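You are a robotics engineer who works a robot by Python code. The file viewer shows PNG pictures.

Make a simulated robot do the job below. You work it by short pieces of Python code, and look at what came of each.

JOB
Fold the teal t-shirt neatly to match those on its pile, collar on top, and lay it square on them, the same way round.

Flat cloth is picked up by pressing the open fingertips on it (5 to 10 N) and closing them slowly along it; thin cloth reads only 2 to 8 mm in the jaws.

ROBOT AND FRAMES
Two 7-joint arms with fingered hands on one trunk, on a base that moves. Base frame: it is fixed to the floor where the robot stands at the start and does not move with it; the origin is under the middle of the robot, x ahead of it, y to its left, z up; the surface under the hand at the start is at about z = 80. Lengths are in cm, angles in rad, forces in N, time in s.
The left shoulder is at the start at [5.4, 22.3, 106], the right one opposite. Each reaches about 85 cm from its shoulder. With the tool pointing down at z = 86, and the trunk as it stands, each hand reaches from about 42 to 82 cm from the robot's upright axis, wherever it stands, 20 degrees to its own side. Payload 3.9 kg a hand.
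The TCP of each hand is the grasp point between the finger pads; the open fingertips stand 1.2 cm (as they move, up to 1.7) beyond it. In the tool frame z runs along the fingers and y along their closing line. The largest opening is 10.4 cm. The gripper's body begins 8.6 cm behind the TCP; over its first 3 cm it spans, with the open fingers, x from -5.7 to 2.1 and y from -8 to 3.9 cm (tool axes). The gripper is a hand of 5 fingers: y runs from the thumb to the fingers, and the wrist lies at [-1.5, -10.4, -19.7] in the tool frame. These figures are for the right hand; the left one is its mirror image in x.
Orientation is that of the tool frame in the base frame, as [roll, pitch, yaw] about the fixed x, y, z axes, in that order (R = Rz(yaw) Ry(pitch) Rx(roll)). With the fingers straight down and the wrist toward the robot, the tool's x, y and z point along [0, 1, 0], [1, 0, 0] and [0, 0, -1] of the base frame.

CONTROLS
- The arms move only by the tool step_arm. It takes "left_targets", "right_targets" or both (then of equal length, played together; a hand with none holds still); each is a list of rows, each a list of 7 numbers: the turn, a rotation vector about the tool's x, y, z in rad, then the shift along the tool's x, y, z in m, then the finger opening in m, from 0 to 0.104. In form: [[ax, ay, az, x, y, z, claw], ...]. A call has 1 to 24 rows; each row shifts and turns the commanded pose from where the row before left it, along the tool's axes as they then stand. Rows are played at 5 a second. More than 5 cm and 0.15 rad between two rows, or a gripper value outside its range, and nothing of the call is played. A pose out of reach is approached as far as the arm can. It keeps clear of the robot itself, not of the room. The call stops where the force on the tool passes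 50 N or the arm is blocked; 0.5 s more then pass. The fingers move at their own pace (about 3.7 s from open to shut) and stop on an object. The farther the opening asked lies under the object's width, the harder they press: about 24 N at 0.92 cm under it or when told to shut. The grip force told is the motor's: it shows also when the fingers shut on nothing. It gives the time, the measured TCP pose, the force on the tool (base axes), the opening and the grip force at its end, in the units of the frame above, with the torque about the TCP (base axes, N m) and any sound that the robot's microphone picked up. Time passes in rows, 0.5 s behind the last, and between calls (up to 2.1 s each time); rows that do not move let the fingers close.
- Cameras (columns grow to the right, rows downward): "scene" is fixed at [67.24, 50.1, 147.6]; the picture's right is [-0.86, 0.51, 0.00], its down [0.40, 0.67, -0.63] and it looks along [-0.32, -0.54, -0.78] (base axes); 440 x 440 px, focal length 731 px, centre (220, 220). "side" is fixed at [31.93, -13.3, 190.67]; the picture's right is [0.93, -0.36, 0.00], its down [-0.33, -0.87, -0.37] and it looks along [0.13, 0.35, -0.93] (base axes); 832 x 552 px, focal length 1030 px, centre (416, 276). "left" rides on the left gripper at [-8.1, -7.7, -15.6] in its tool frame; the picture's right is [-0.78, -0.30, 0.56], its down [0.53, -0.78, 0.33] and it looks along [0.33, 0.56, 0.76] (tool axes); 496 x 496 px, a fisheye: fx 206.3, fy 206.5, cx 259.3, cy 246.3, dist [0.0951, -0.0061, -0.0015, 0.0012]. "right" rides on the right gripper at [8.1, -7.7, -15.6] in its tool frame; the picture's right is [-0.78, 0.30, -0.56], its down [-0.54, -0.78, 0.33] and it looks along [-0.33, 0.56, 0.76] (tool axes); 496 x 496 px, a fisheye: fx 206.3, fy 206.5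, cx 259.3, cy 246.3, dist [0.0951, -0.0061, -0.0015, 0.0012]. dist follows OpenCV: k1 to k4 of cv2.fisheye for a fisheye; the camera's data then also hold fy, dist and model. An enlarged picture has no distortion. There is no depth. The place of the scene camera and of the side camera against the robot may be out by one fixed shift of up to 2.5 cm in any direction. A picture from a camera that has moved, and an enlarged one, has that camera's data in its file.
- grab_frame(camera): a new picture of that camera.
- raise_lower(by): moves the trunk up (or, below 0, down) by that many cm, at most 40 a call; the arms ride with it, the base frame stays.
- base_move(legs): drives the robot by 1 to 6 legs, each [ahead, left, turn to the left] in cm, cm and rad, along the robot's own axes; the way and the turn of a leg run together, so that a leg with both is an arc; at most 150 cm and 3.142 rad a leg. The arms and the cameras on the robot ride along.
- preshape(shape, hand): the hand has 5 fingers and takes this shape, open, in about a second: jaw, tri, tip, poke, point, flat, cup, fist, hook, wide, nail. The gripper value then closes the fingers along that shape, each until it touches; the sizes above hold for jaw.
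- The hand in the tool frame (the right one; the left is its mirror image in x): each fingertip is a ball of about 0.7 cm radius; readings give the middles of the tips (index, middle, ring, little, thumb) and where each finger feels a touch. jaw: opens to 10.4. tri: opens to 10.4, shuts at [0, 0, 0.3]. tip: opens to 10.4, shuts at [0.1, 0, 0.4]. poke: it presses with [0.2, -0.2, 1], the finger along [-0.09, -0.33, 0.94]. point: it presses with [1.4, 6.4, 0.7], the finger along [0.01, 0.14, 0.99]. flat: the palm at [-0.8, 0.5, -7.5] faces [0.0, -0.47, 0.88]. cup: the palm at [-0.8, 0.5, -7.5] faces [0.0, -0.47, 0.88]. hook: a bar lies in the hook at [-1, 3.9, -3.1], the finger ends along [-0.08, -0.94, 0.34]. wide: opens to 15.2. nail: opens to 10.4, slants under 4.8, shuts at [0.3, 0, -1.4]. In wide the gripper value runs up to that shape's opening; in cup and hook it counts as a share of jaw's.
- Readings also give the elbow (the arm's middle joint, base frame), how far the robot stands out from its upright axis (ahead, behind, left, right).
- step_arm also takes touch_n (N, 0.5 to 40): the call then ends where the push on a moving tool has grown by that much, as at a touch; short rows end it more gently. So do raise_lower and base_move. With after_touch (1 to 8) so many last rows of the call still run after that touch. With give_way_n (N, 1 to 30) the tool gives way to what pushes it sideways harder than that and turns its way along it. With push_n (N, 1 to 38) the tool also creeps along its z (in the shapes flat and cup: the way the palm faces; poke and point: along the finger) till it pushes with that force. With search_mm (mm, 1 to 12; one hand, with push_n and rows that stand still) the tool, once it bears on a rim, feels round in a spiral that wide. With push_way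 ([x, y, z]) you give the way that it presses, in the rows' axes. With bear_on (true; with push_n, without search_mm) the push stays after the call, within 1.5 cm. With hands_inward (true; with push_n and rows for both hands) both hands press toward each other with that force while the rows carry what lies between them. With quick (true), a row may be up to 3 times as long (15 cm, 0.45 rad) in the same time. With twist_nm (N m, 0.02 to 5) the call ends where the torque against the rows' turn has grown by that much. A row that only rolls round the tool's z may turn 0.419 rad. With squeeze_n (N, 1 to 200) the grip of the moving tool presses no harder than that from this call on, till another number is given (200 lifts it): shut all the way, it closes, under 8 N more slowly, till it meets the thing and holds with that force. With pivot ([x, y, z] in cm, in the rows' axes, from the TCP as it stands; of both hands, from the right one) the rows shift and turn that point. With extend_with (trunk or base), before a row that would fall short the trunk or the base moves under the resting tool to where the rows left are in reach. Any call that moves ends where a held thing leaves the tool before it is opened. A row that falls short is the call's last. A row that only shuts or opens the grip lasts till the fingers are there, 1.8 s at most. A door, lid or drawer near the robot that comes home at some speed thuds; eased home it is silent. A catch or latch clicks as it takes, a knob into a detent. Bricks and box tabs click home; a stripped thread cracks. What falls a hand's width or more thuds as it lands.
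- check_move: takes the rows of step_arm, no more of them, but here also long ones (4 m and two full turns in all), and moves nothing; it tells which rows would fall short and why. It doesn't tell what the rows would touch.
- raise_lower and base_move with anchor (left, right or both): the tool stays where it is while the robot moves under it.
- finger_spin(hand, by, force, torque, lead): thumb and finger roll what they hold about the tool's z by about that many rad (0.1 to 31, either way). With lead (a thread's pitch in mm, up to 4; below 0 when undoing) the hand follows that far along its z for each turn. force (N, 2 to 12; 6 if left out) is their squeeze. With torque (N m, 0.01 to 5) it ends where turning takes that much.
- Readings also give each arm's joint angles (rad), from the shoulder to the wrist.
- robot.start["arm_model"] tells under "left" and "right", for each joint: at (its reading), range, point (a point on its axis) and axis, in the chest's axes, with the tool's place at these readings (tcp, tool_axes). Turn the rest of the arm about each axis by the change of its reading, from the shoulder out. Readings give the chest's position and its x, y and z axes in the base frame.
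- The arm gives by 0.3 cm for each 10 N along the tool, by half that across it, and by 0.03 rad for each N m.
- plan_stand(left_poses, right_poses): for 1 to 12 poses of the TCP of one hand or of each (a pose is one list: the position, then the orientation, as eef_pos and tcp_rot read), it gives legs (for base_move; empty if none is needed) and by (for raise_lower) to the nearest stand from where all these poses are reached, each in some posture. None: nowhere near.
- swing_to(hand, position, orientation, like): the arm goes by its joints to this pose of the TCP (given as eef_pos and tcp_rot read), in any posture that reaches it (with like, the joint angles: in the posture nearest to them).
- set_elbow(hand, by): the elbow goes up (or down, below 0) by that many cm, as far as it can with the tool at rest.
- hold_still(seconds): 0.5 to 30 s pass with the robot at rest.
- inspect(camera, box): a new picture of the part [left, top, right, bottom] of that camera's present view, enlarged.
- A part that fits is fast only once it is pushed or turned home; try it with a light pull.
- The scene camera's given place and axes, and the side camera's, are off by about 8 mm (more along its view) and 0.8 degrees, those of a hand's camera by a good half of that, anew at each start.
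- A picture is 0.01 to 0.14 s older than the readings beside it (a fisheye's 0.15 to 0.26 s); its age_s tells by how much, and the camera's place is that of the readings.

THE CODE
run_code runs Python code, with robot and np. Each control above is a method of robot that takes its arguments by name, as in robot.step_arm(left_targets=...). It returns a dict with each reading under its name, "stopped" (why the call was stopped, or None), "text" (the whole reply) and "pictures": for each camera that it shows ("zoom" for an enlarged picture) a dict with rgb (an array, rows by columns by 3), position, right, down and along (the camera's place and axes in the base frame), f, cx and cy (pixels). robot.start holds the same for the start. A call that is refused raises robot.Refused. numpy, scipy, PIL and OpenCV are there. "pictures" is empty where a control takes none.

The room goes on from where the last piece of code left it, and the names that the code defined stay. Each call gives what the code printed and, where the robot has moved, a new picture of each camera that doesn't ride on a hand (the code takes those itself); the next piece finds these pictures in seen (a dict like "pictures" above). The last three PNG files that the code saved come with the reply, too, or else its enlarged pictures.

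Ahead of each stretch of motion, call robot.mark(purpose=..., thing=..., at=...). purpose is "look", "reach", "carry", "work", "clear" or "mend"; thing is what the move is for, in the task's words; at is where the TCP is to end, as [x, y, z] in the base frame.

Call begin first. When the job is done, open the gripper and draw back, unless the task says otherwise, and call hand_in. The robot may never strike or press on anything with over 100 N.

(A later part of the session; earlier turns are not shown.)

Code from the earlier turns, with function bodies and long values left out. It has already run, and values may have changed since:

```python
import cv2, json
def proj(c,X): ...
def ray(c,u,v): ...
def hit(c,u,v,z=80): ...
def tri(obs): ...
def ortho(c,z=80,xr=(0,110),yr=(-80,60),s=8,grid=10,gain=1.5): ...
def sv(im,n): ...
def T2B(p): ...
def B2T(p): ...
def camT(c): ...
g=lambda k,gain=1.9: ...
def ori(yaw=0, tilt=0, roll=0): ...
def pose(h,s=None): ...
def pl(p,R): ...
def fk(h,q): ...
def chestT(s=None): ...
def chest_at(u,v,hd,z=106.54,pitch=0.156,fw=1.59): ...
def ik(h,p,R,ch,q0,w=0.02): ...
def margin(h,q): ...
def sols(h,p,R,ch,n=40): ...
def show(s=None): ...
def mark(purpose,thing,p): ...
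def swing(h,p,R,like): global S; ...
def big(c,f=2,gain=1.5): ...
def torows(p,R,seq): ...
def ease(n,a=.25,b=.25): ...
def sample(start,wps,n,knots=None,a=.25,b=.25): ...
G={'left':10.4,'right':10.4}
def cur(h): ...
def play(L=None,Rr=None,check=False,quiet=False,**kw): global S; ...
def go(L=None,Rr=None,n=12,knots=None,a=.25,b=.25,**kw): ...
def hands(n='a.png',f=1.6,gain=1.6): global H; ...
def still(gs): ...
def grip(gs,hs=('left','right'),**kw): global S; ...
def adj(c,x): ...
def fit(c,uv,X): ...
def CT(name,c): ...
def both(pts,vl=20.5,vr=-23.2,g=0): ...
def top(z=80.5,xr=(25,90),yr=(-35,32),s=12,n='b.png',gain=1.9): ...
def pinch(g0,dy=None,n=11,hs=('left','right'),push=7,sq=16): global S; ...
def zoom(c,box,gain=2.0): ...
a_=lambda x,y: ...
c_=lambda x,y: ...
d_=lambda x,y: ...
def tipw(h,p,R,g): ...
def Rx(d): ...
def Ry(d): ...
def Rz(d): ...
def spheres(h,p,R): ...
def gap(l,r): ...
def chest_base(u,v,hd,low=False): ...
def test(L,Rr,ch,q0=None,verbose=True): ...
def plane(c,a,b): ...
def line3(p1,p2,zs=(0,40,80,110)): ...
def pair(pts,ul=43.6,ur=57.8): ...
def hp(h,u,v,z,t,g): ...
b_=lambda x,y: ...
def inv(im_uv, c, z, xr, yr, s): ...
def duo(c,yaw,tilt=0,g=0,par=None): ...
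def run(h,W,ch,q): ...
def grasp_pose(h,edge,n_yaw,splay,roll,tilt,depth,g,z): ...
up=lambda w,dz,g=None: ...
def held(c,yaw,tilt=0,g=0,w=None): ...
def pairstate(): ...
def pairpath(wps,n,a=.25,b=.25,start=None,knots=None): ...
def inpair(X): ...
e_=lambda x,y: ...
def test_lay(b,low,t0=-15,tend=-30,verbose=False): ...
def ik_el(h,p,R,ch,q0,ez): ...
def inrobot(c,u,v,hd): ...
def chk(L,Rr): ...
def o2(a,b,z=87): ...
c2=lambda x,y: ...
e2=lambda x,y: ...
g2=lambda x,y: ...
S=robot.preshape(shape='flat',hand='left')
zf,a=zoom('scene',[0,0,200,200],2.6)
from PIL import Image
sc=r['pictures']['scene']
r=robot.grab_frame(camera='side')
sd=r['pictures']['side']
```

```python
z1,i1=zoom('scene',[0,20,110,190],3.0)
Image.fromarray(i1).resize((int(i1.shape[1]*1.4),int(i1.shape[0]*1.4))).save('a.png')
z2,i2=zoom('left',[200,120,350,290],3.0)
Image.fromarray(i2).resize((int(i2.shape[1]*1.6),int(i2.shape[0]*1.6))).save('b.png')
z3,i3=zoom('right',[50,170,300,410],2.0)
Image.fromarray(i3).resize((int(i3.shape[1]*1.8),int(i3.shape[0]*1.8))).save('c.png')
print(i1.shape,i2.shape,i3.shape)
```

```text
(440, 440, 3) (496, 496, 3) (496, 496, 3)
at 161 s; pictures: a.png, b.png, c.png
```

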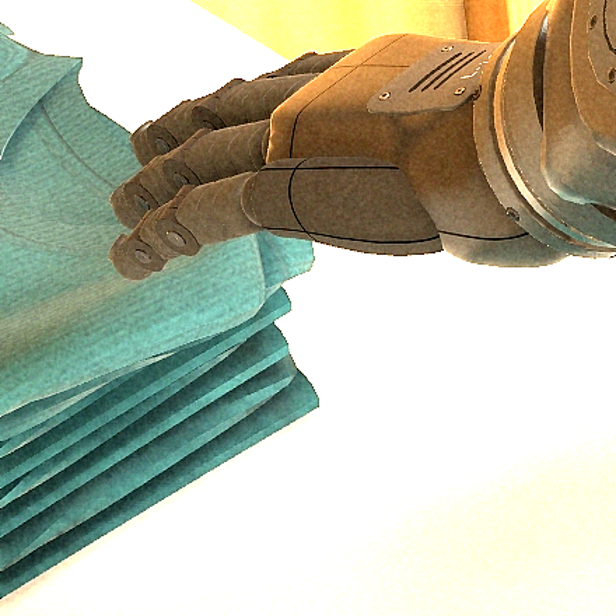

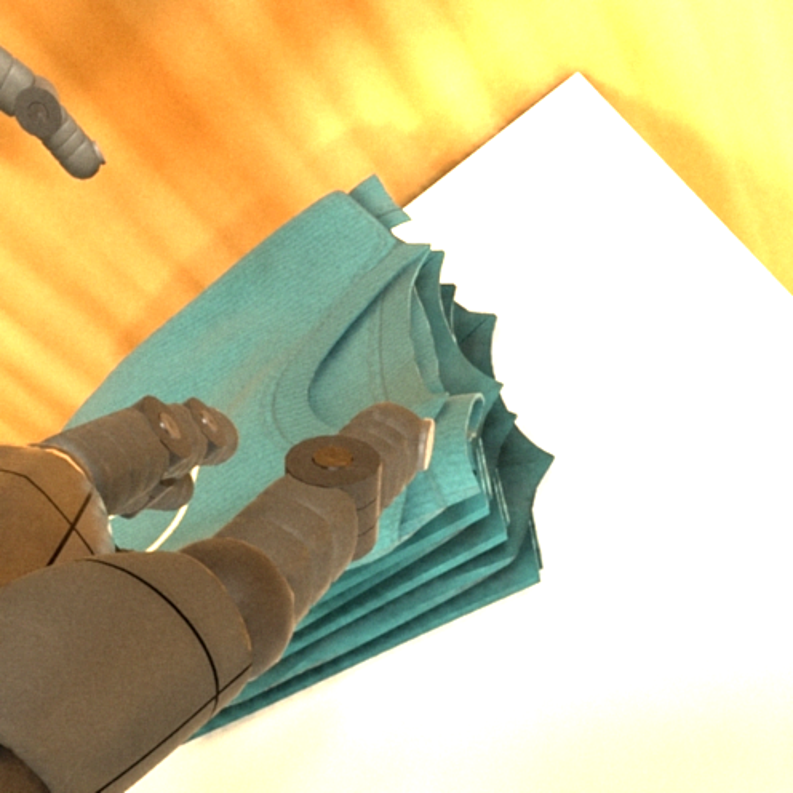

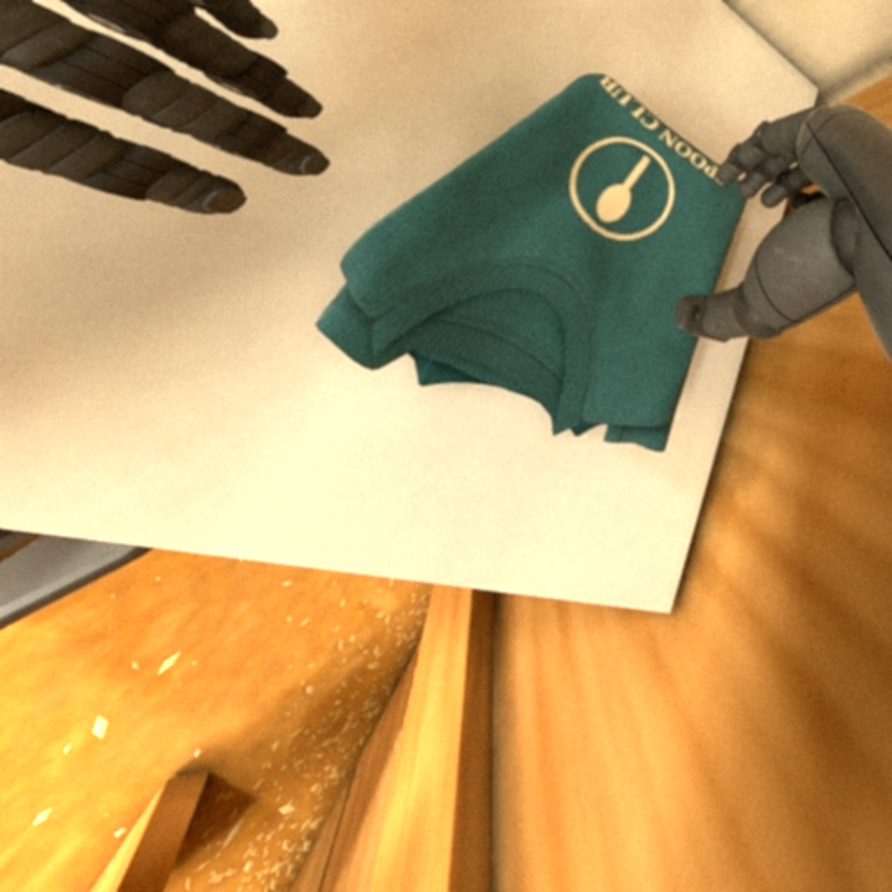

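```python
np.set_printoptions(precision=2,suppress=True,linewidth=200)
FT=np.array([[-1.08,9.2,-1.9],[1.03,10.35,-1.71],[3.29,9.39,-1.95],[5.65,7.29,-3.18],[-4.53,5.41,-4.53]])
def flatw(p,R): return (np.array(p,float)-R@FT[1],R,G['left'])   # p: centre of the middle fingertip
def thumbw(p,R,g=10.4): return (np.array(p,float)+[0,0,0.7]-R@np.array([0,-(g/2+0.8),0.2]),R,g)
JT=np.array([[0.6,5.9,0.3],[-1.1,5.9,0.4],[-2.8,6,0],[-4.3,5.7,-1.9],[0,-6,0.2]])
ch=chestT()
for yaw in [50,70,90]:
    R=ori(yaw,11); w=tipw('right',(45.3,-34.3,88.5),R,10.4)
    print(yaw,'tips',(w[0]+JT@R.T).round(1).tolist())
    c=cur('right'); W=sample(c,[w],8)
    o=run('right',W,ch,np.array(S['right_joint angles']))
    print(' err %.2f m %.2f'%o[-1][:2],'el',o[-1][2],'wr',o[-1][3],o[-1][4])
for yaw,tilt in [(-90,28),(-90,22),(-80,24),(-70,24)]:
    R=ori(yaw,tilt); w=flatw((45.3,-28,86.7),R)
    print(yaw,tilt,'tcp',w[0],'tips',(w[0]+FT@R.T).round(1).tolist())
    W=sample(cur('left'),[w,flatw((45.3,-37.5,86.7),R)],8)
    o=run('left',W,ch,np.array(S['left_joint angles']))
    print(' err %.2f m %.2f'%(max(x[0] for x in o),min(x[1] for x in o)),'el',o[-1][2],'wr',o[-1][3],o[-1][4])
```

```text
50 tips [[44.1, -33.4, 89.3], [45.4, -34.4, 89.2], [46.8, -35.5, 89.6], [47.5, -37.0, 91.4], [37.1, -42.7, 87.1]]
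 err 0.00 m 0.57 el [  2.82 -52.09 108.17] wr [ 32.96 -49.93 105.84] [ 1.2   1.47 -1.19  1.94  2.16 -0.93 -0.99]
70 tips [[43.9, -33.8, 89.3], [45.5, -34.4, 89.2], [47.1, -34.9, 89.6], [48.3, -36.1, 91.4], [40.4, -45.0, 87.1]]
 err 0.00 m 0.64 el [  8.77 -52.31 105.24] wr [ 39.05 -53.21 105.84] [ 1.18  1.26 -1.08  1.67  2.22 -1.31 -1.28]
90 tips [[43.8, -34.3, 89.3], [45.5, -34.3, 89.2], [47.2, -34.3, 89.6], [48.7, -35.0, 91.4], [44.4, -46.0, 87.1]]
 err 0.00 m 0.34 el [ 15.86 -51.12 103.24] wr [ 45.9  -54.2  105.84] [ 1.25  1.04 -1.05  1.39  2.17 -1.67 -1.52]
-90 28 tcp [ 44.27 -19.66  80.33] tips [[43.2, -26.9, 86.3], [45.3, -28.0, 86.7], [47.6, -27.0, 86.5], [49.9, -24.6, 86.6], [39.7, -22.3, 86.9]]
 err 0.00 m 0.42 el [52.76 18.53 96.95] wr [ 45.76 -10.68  92.85] [ 1.26  0.24 -1.66  1.74  0.46 -0.43  0.76]
-90 22 tcp [ 44.27 -19.04  81.24] tips [[43.2, -26.9, 86.4], [45.3, -28.0, 86.7], [47.6, -27.0, 86.6], [49.9, -24.6, 86.9], [39.7, -22.4, 87.5]]
 err 0.00 m 0.42 el [ 53.92  17.31 100.52] wr [ 45.76 -11.47  95.62] [ 1.38  0.22 -1.71  1.76  0.62 -0.51  0.74]
-80 24 tcp [ 42.76 -19.55  80.93] tips [[43.0, -27.3, 86.4], [45.3, -28.0, 86.7], [47.4, -26.6, 86.5], [49.3, -23.9, 86.8], [38.8, -23.4, 87.3]]
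 err 0.00 m 0.39 el [52.27 16.66 96.54] wr [ 41.18 -11.49  94.71] [ 1.25  0.18 -1.64  1.84  0.3  -0.75  1.  ]
-70 24 tcp [ 41.34 -20.12  80.93] tips [[42.9, -27.7, 86.4], [45.3, -28.0, 86.7], [47.1, -26.3, 86.5], [48.5, -23.2, 86.8], [38.1, -24.6, 87.3]]
 err 0.00 m 0.34 el [51.07 14.09 95.39] wr [ 36.73 -12.6   94.71] [ 1.22  0.09 -1.66  1.87  0.14 -1.    1.2 ]
at 161 s; pictures: none, as the robot has not moved
```

```python
RL=ori(-90,25); RR=ori(80,11)
wl=flatw((45.3,-27.3,86.8),RL)
wr=tipw('right',(45.3,-34.4,91.3),RR,10.4)
print((wr[0]+JT@RR.T).round(1).tolist())
L=sample(cur('left'),[wl],16); Rr=sample(cur('right'),[wr],16)
print(chk(L,Rr))
for l in L[::3]: print((l[0]+l[1]@FT[1]).round(1))
mark('mend','teal t-shirt: tuck in its overhanging left edge',wl[0])
play(L[:10],Rr[:10]) if False else None
play(L,Rr)
hands()
```

```text
[[43.8, -34.2, 92.1], [45.5, -34.5, 92.0], [47.2, -34.7, 92.4], [48.5, -35.6, 94.2], [42.4, -45.8, 89.9]]
every row is in reach
[ 45.8 -29.7  96.3]
[ 45.7 -29.3  94.7]
[ 45.6 -28.8  92.4]
[ 45.5 -28.2  90.1]
[ 45.3 -27.6  87.9]
[ 45.3 -27.3  86.8]
t 165.4 stopped None
left [ 44.23 -18.85  80.81] z [ 0.   -0.42 -0.91] y [ 0.   -0.91  0.42] F [ 0.91 -1.05 -0.3 ] w 0.0 g 0.1 q [ 1.3   0.53 -1.7   2.04  0.47 -0.47  0.76] el [53.44 28.03 99.1 ]
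right [ 43.34 -40.01  91.21] z [ 0.03  0.18 -0.98] y [0.18 0.97 0.19] F [0.29 0.22 0.8 ] w 10.16 g 0.0 q [ 1.25  1.16 -1.04  1.54  2.22 -1.53 -1.35] el [ 12.23 -51.7  105.  ]
at 165 s; pictures: scene, side, a.png
```

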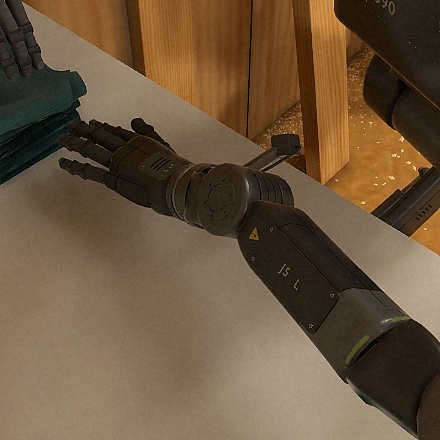

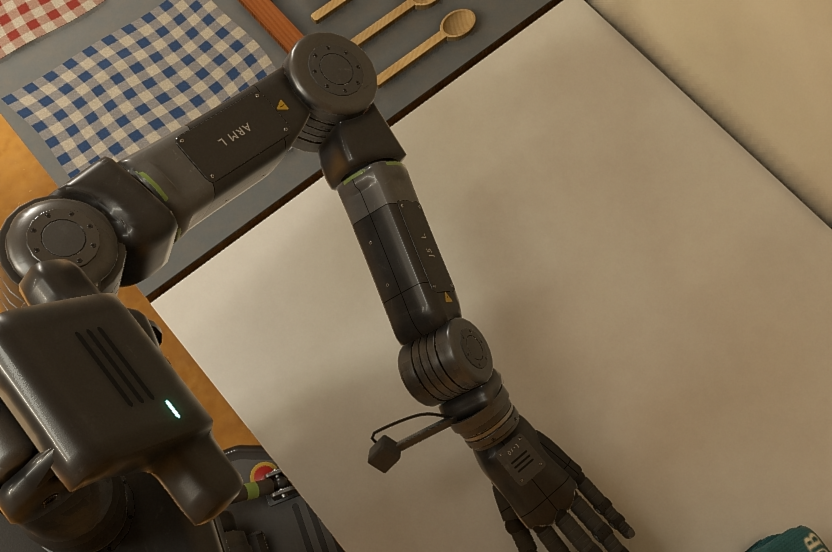

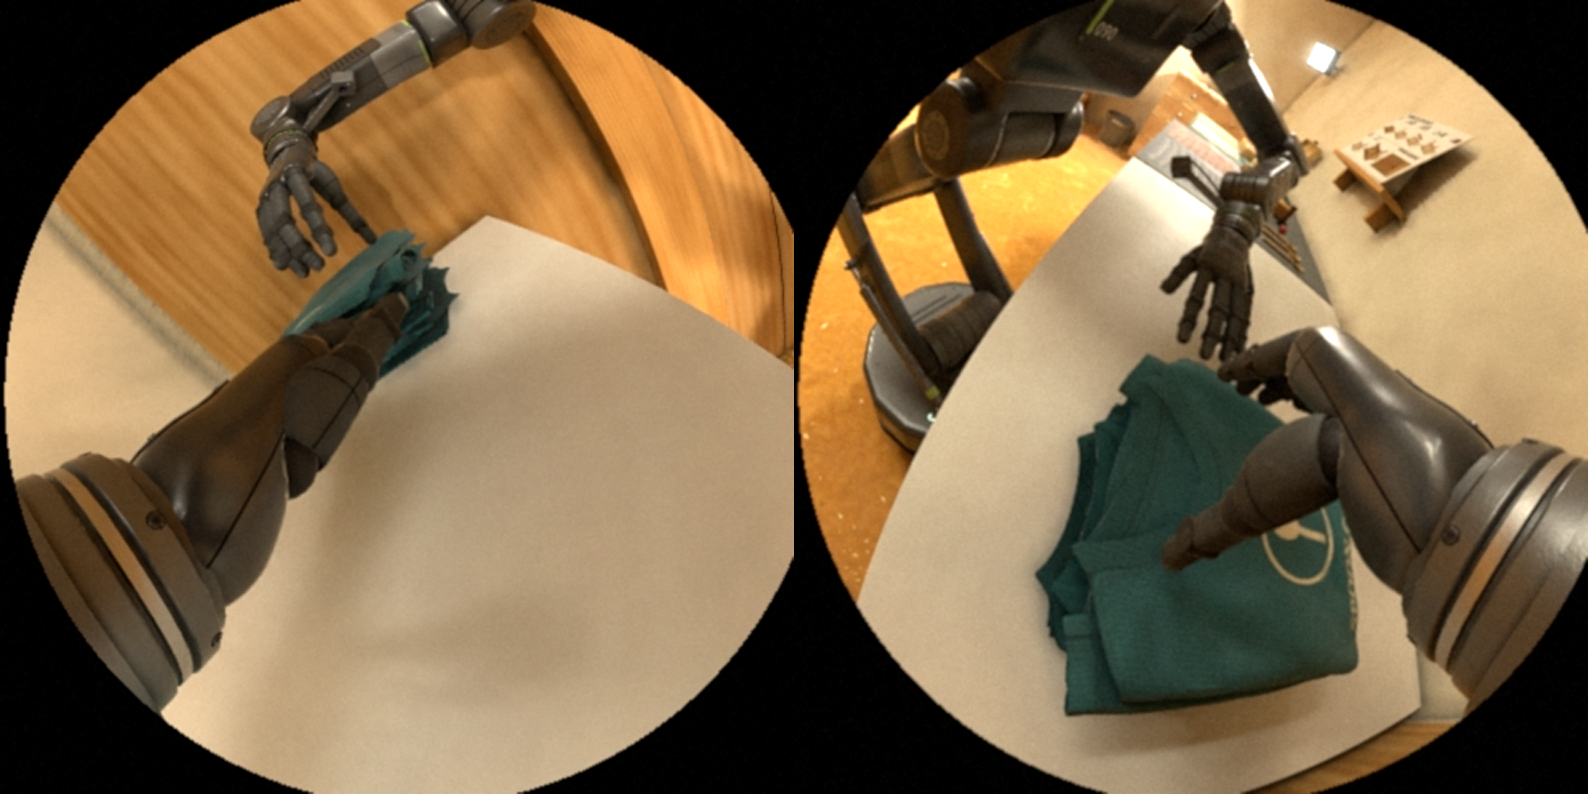

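```python
print(S['left_fingertips'])
z1,i1=zoom('scene',[0,40,130,170],2.6)
Image.fromarray(i1).resize((1100,1100),Image.BICUBIC).save('a.png')
z2,i2=zoom('left',[165,125,295,255],2.8)
Image.fromarray(i2).resize((1100,1100),Image.BICUBIC).save('b.png')
z3,i3=zoom('right',[180,180,310,310],2.6)
Image.fromarray(i3).resize((1100,1100),Image.BICUBIC).save('c.png')
print(camT(H['left'])['position'],camT(H['right'])['position'])
```

```text
[[-1.19, 9.34, -2.05], [1.14, 10.58, -1.99], [3.32, 9.7, -2.44], [5.45, 7.29, -3.31], [-4.01, 5.77, -4.65]]
[35.99 -5.22 91.7 ] [ 33.42 -48.93 105.05]
at 165 s; pictures: a.png, b.png, c.png
```

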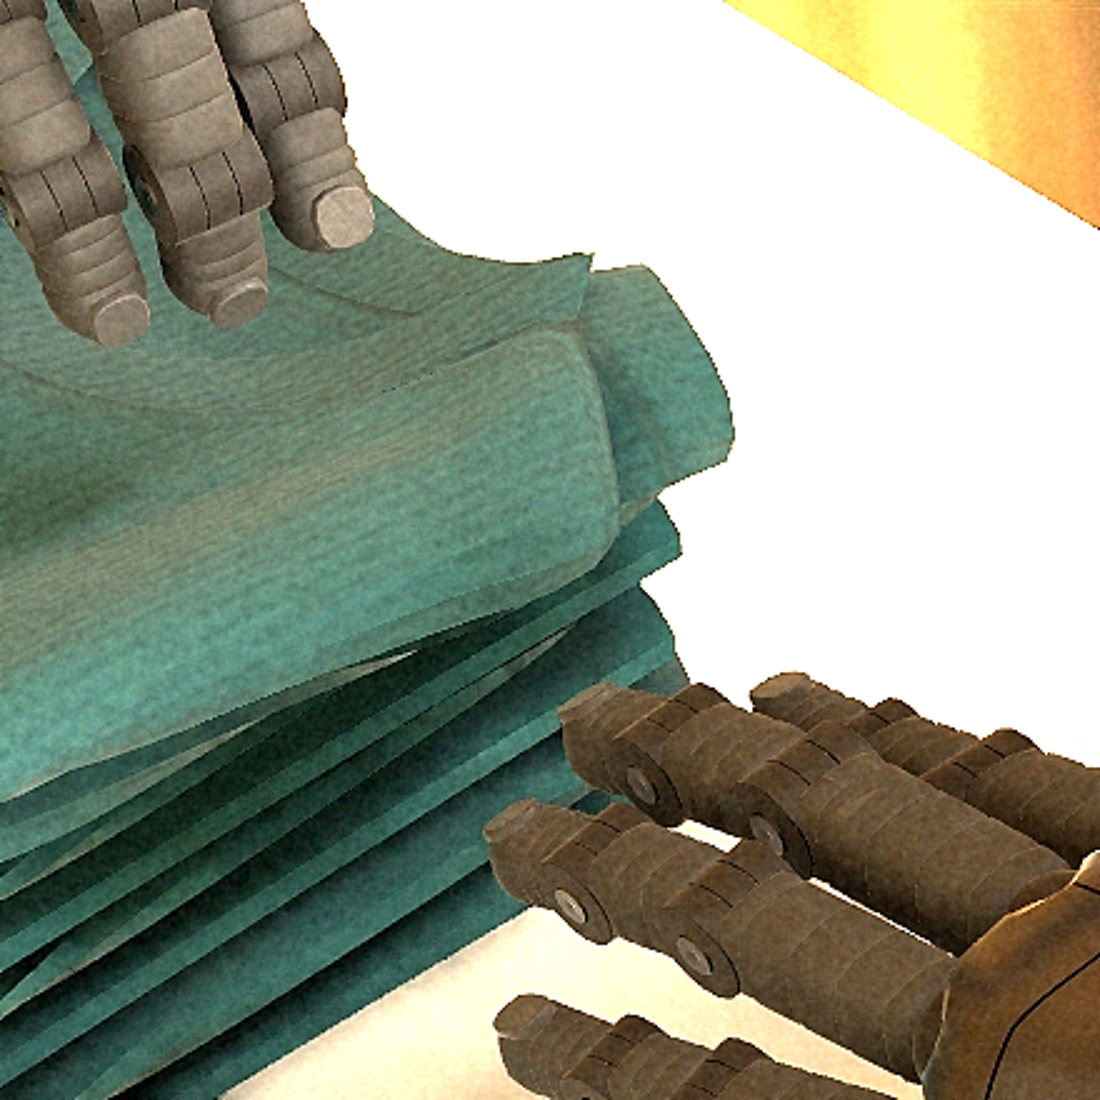

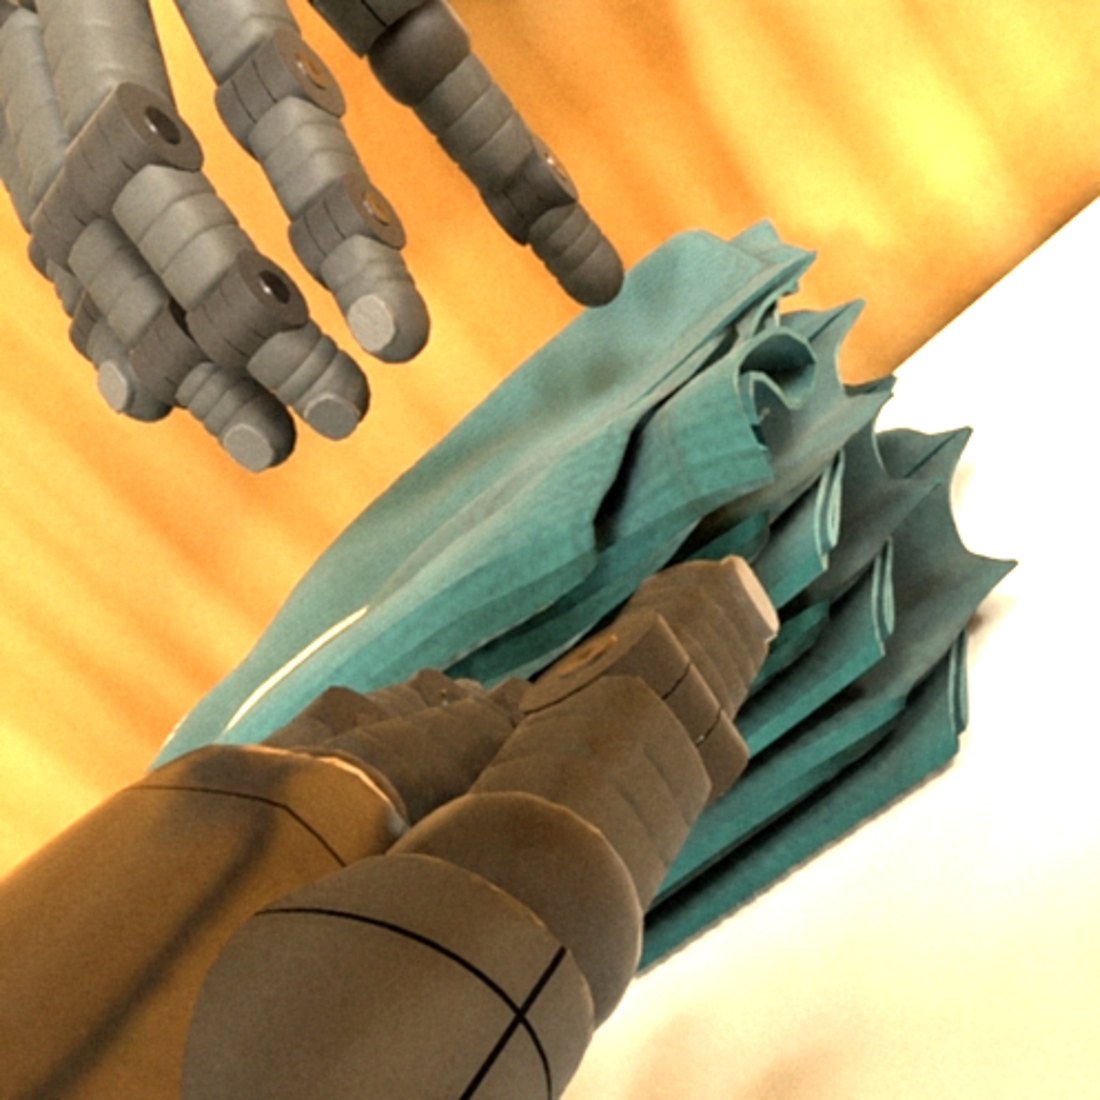

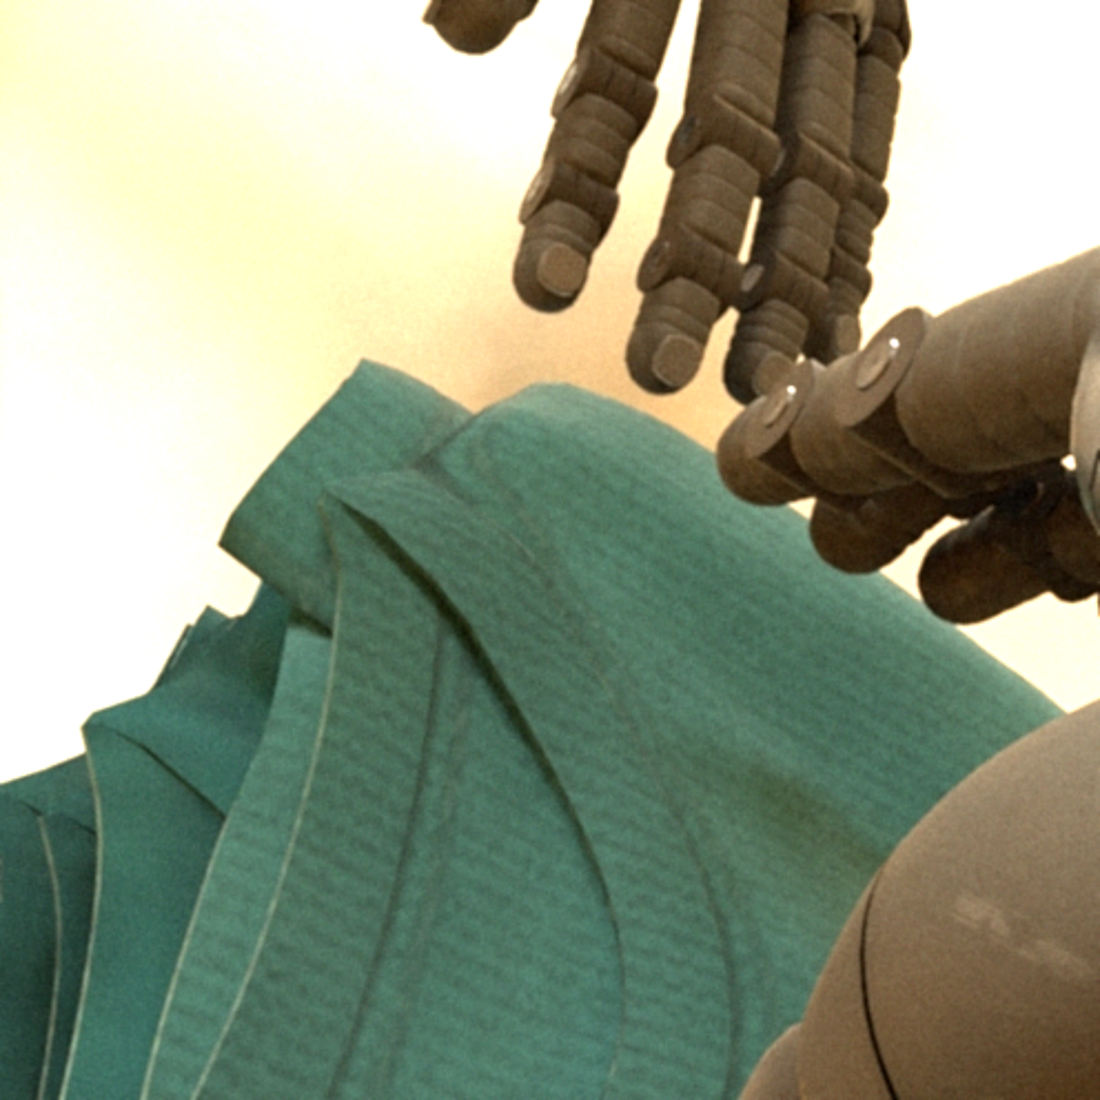

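```python
c1=CT('scene',z1); c2=camT(z2); c3=camT(z3)
def sideview(c,v,ur=(34,56),zr=(79,93),s=60,gain=2.8):
    us=np.arange(ur[1],ur[0],-1/s); zs=np.arange(zr[1],zr[0],-1/s)
    U,Z=np.meshgrid(us,zs); W=np.stack([U,np.full_like(U,v),Z],-1)
    uv=proj(c,W).astype(np.float32)
    im=np.clip(cv2.remap(c['rgb'],uv[...,0],uv[...,1],cv2.INTER_CUBIC).astype(float)*gain,0,255).astype(np.uint8)
    ov=im.copy()
    for u in range(ur[0],ur[1]+1,2):
        x=int((ur[1]-u)*s); cv2.line(ov,(x,0),(x,im.shape[0]),(255,0,0),1); cv2.putText(ov,str(u),(x+2,14),0,.5,(255,0,0),2)
    for z in range(zr[0],zr[1]+1):
        y=int((zr[1]-z)*s); cv2.line(ov,(0,y),(im.shape[1],y),(255,0,0),1); cv2.putText(ov,str(z),(2,y-2),0,.5,(255,0,0),2)
    return cv2.addWeighted(im,.6,ov,.4,0)
Image.fromarray(sideview(c2,-30.7)).save('a.png')
k1=440/1100;k2=496/1100
print('hem corner',tri([(c1,727*k1,458*k1),(c2,772*k2,483*k2),(c3,363*k2,359*k2)]))
print('shoulder corner',tri([(c1,615*k1,530*k1),(c2,593*k2,555*k2),(c3,530*k2,385*k2)]))
print('collar tip',tri([(c1,592*k1,254*k1),(c3,326*k2,490*k2)]))
print('pile top hem corner',tri([(c1,680*k1,553*k1),(c2,826*k2,568*k2)]))
print('left mid tip',tri([(c1,600*k1,735*k1),(c3,665*k2,355*k2)]), pose('left')[0]+pose('left')[1]@np.array(S['left_fingertips'][1]))
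Image.fromarray(ortho(camT(H['right']),86.8,(32,68),(-60,-24),28,2,2.0)).save('b.png')
```

```text
hem corner (array([ 39.95, -30.77,  86.74]), [0.27, 0.3, 0.21])
shoulder corner (array([ 42.66, -30.16,  87.63]), [0.15, 0.18, 0.15])
collar tip (array([ 39.26, -34.52,  88.25]), [0.08, 0.08])
pile top hem corner (array([ 40.31, -32.21,  84.44]), [0.06, 0.06])
left mid tip (array([ 45.33, -27.55,  87.43]), [0.08, 0.08]) [ 45.38 -27.59  87.09]
at 165 s; pictures: a.png, b.png
```

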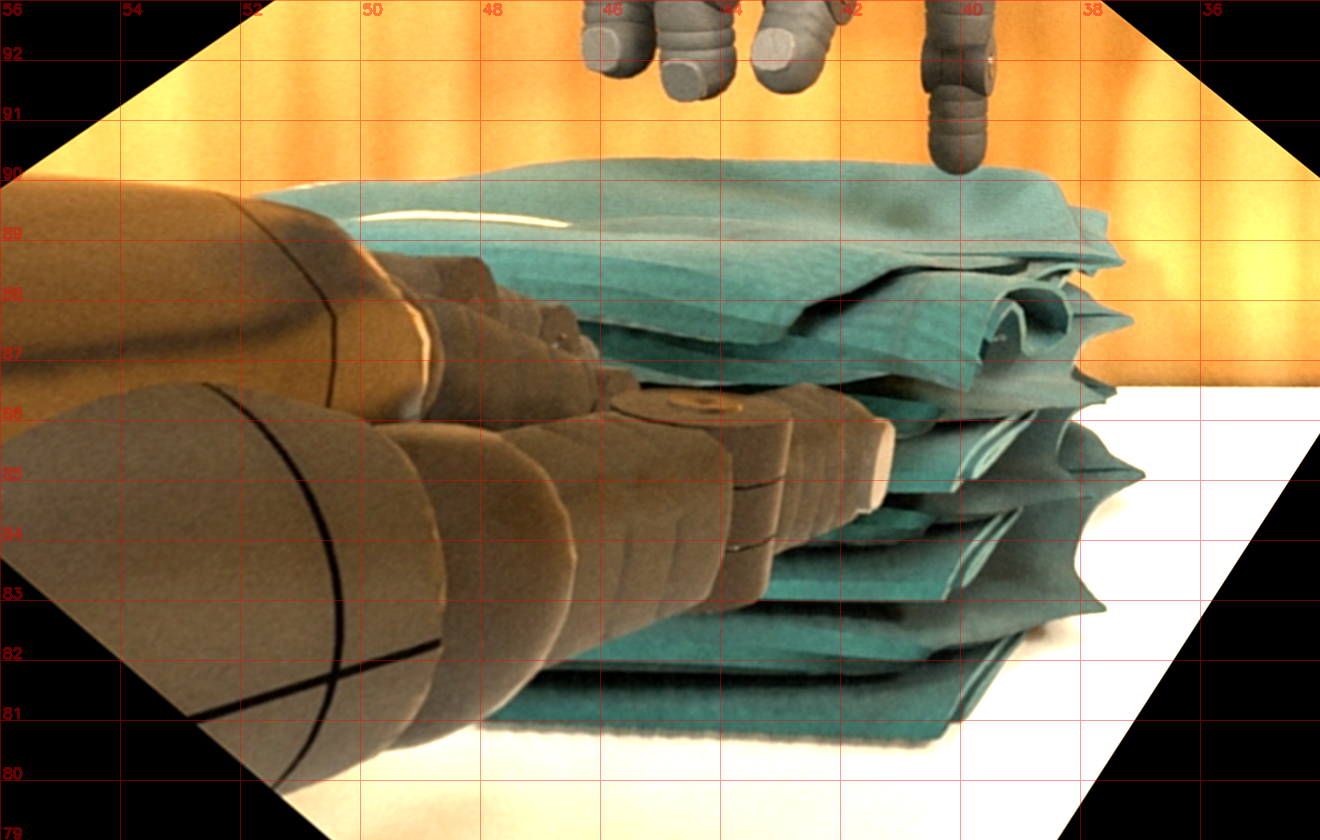

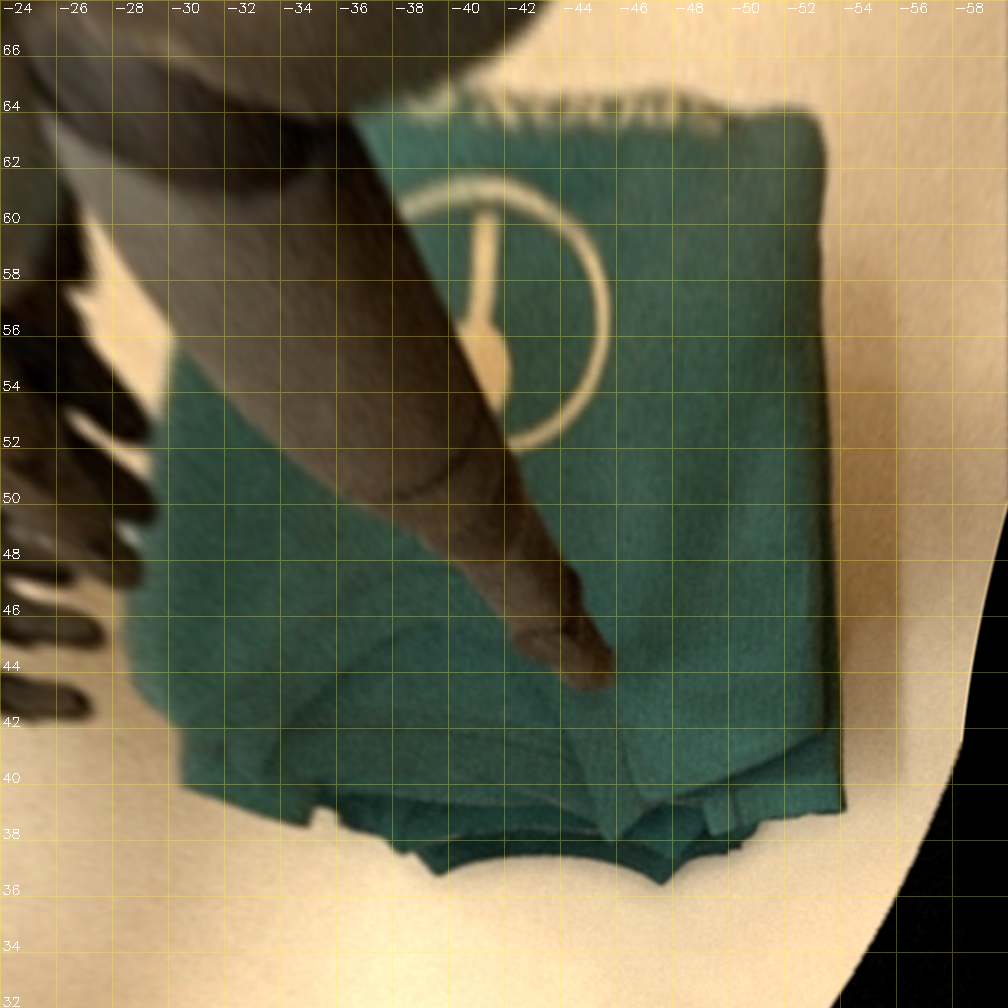

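```python
FT=np.array(S['left_fingertips'])
RR=ori(82,16)
w1=thumbw((43.2,-46.0,87.6),RR); w2=thumbw((43.2,-46.0,85.9),RR)
print((w2[0]+JT@RR.T).round(1).tolist())
wl=flatw((45.0,-28.8,87.35),RL)
mark('mend','teal t-shirt: hold it and tuck in its overhanging left edge',w2[0])
go([wl],[w1,w2],n=8,b=.5)
r=robot.hold_still(seconds=0.5) if False else None
print(S['text'][:900])
hands()
z2,i2=zoom('left',[165,125,295,255],2.8); Image.fromarray(sideview(camT(z2),-30.7)).save('b.png')
z1,i1=zoom('scene',[0,40,130,170],2.6); Image.fromarray(i1).resize((900,900),Image.BICUBIC).save('c.png')
```

```text
[[44.2, -34.6, 89.8], [45.9, -34.8, 89.7], [47.6, -35.0, 90.1], [48.9, -36.0, 91.8], [43.2, -46.0, 86.6]]
t 167.4 stopped None
left [ 43.89 -19.97  81.08] z [ 0.   -0.42 -0.91] y [ 0.   -0.91  0.42] F [ 1.31 -1.4  -0.3 ] w 0.0 g 0.1 q [ 1.3   0.49 -1.69  2.03  0.47 -0.49  0.77] el [53.55 26.83 98.8 ]
right [ 44.04 -40.35  88.94] z [ 0.04  0.26 -0.96] y [0.13 0.95 0.27] F [0.14 1.01 9.2 ] w 10.01 g 0.1 q [ 1.23  1.12 -1.07  1.43  2.28 -1.55 -1.49] el [ 13.28 -51.43 104.  ]
time_s: 167.4
left_eef_pos: [48.0, -4.59, 81.08]
left_tcp_rot: [2.705, 0.0, 0.332]
left_wrist_force: [1.7, -0.9, -0.3]
left_ft_torque: [0.05, 0.15, -0.19]
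left_gripper_width: 0.0
left_grasp_force: 0.1
left_shape: flat
left_fingertips: [[-1.23, 9.34, -2.06], [1.14, 10.58, -1.99], [3.32, 9.7, -2.44], [5.54, 7.37, -3.43], [-4.01, 5.77, -4.65]]
left_joint angles: [1.302, 0.49, -1.691, 2.026, 0.471, -0.494, 0.77]
left_elbow: [41.9, 42.8, 98.8]
right_eef_pos: [54.78, -23.81, 88.94]
right_tcp_rot: [2.873, 0.005, -2.951]
right_wrist_force: [-0.2, 1.0, 9.2]
right_ft_torque: [-0.52, -0.09, 0.02]
right_gripper_width: 10.01
right_grasp_force: 0.1
right_shape: jaw
right_fingertips: [[0.61, 5.75, 0.34], [-1.15, 5.9, 0.35], [-2.83, 5.96, 0.01], [-4.32, 5.75, -1.9], [-0.02, -5.85, 0.17]]
right_joint angles: [1.225, 1.121, -1.072, 1.428, 2.279, -1.55, -1.489]
right_elbow: [29.3, -44.3, 104.0]
left joints
at 170 s; pictures: scene, side, a.png, b.png, c.png
```

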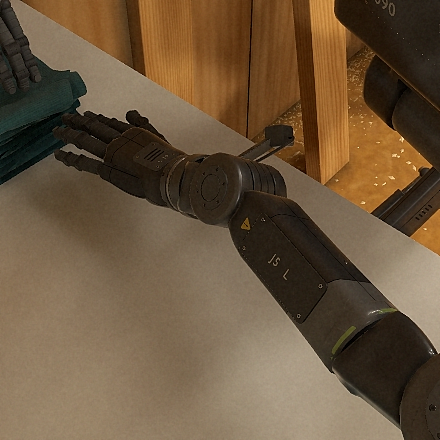

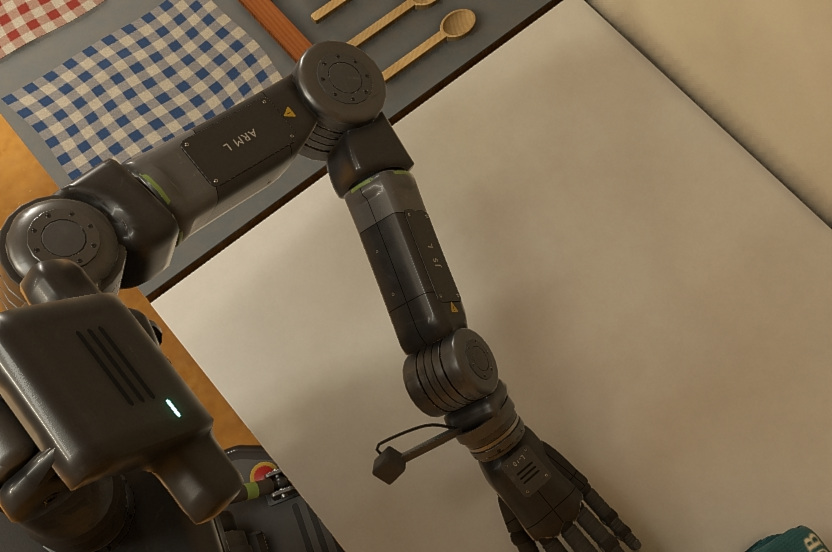

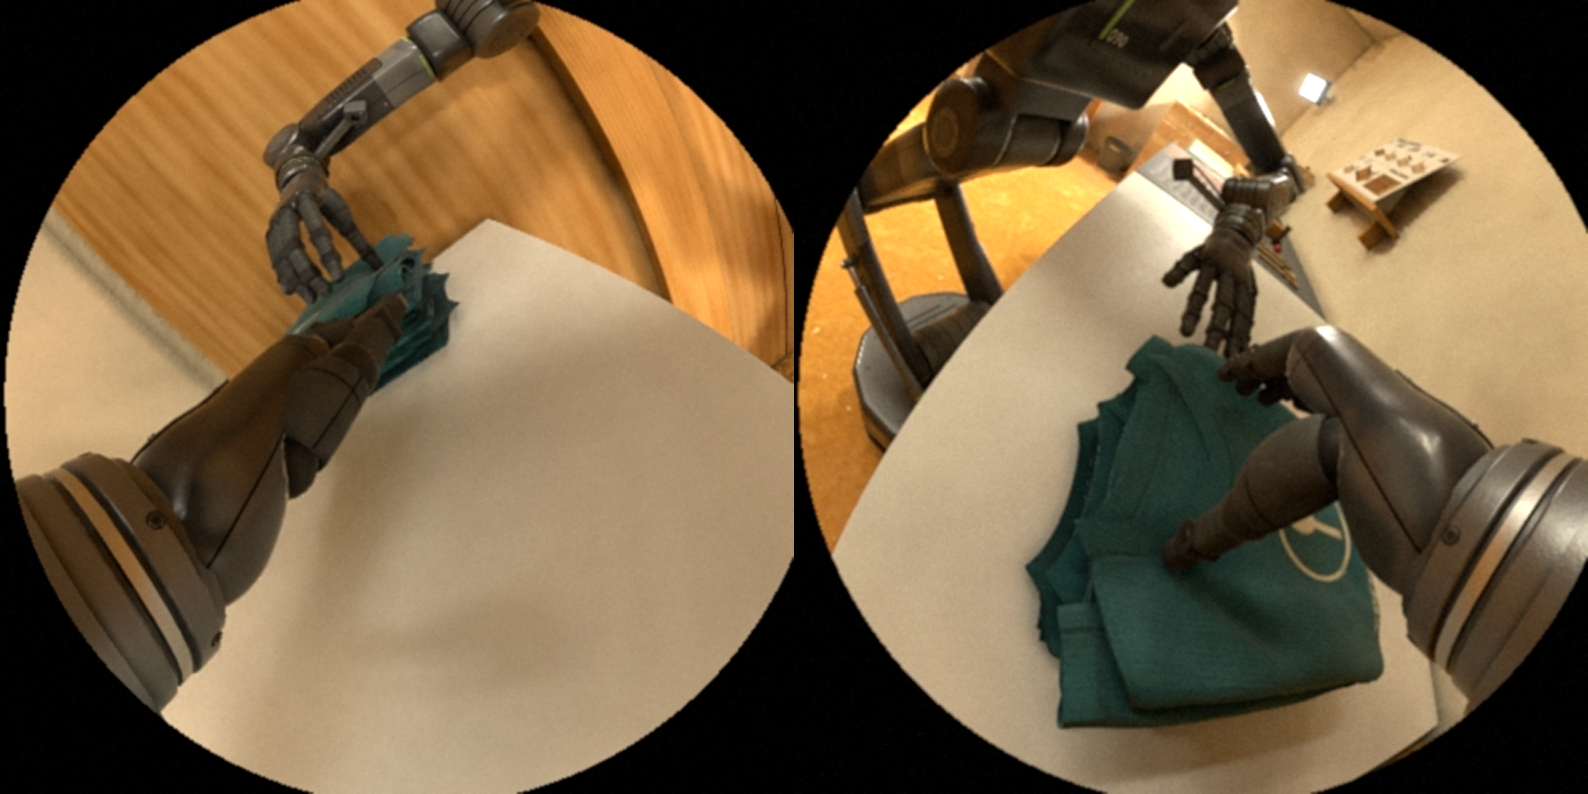

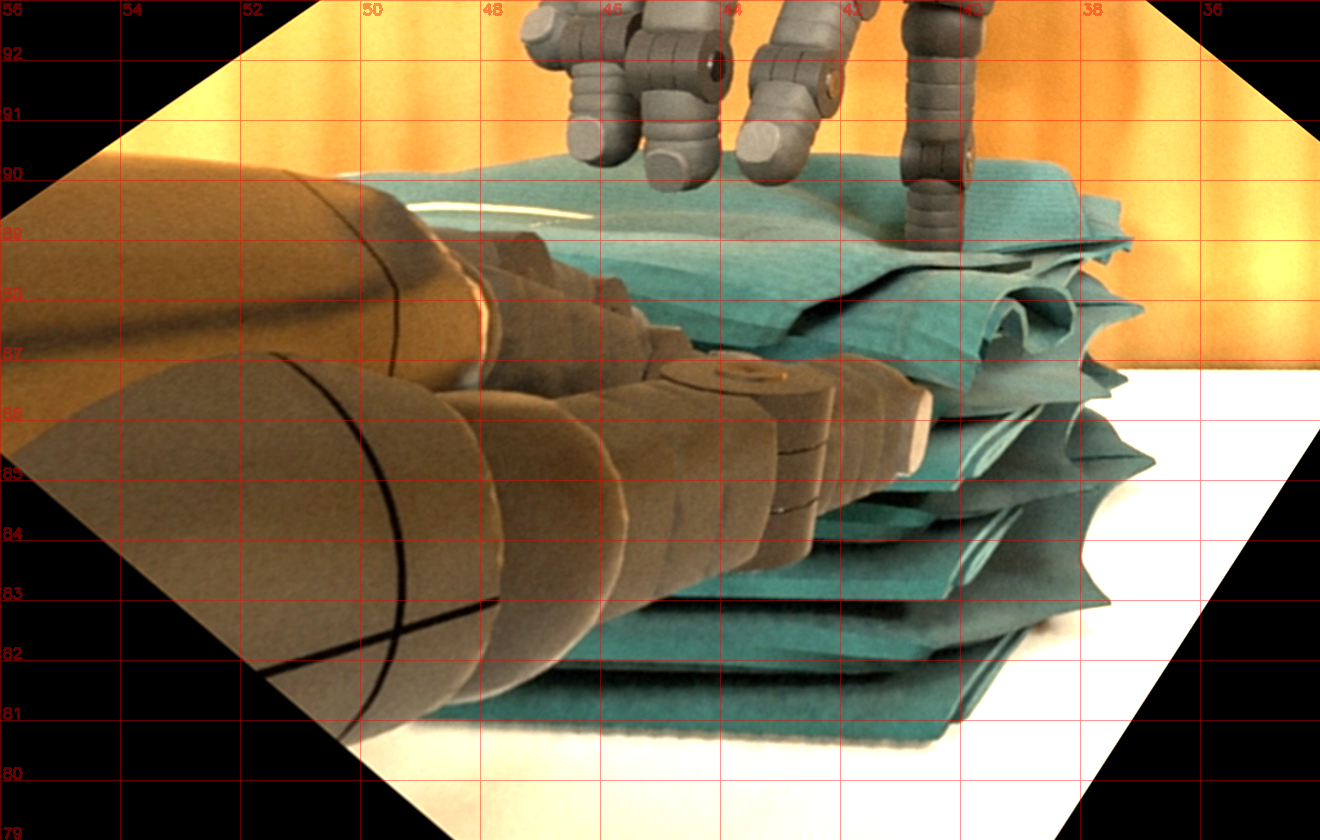

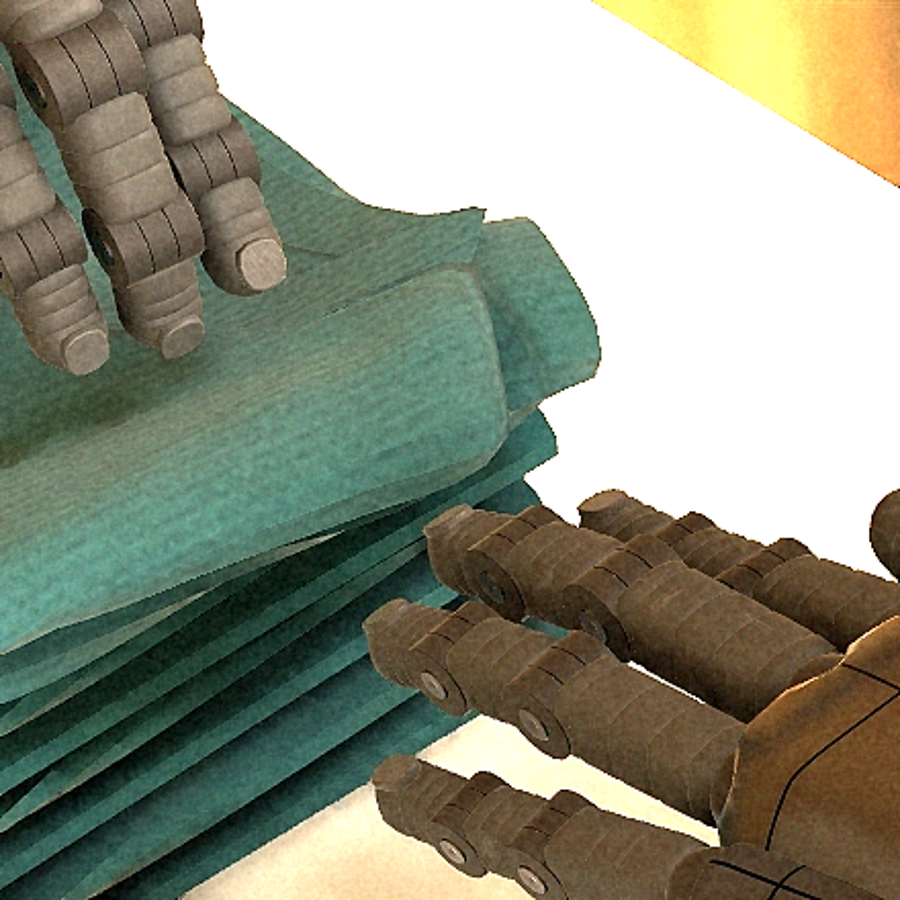

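```python
RR=ori(82,13.5)
wr=thumbw((43.2,-46.0,86.2),RR)
print((wr[0]+JT@RR.T).round(1).tolist())
WL=[flatw(p,RL) for p in [(45.0,-29.4,86.95),(45.0,-30.2,87.0),(45.0,-31.0,87.45),(45.0,-33.2,87.5)]]
mark('mend','teal t-shirt: tuck in its overhanging left edge',WL[-1][0])
L=sample(cur('left'),WL,12); Rr=sample(cur('right'),[wr],6); Rr=Rr+[Rr[-1]]*6
play(L,Rr)
def views(v=-30.7):
    global z1,z2,z3
    z3,i3=zoom('right',[160,170,310,320],2.4); Image.fromarray(i3).resize((900,900),Image.BICUBIC).save('a.png')
    z2,i2=zoom('left',[160,115,310,265],2.8); Image.fromarray(sideview(camT(z2),v)).save('b.png')
    z1,i1=zoom('scene',[0,40,130,170],2.6); Image.fromarray(i1).resize((900,900),Image.BICUBIC).save('c.png')
views()
```

```text
[[44.2, -34.4, 89.6], [45.9, -34.6, 89.5], [47.6, -34.9, 89.9], [49.0, -35.8, 91.7], [43.2, -46.0, 86.9]]
t 173.1 stopped None
left [ 43.86 -24.49  81.23] z [ 0.   -0.42 -0.91] y [ 0.   -0.91  0.42] F [ 1.45 -0.39 -0.5 ] w 0.0 g 0.1 q [ 1.31  0.35 -1.68  1.9   0.5  -0.51  0.77] el [53.7  22.33 98.6 ]
right [ 44.12 -40.5   88.65] z [ 0.03  0.22 -0.97] y [0.13 0.97 0.22] F [ 0.91 -3.8  13.1 ] w 9.31 g 0.0 q [ 1.24  1.11 -1.08  1.44  2.24 -1.55 -1.47] el [ 13.51 -51.39 104.1 ]
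at 175 s; pictures: scene, side, a.png, b.png, c.png
```

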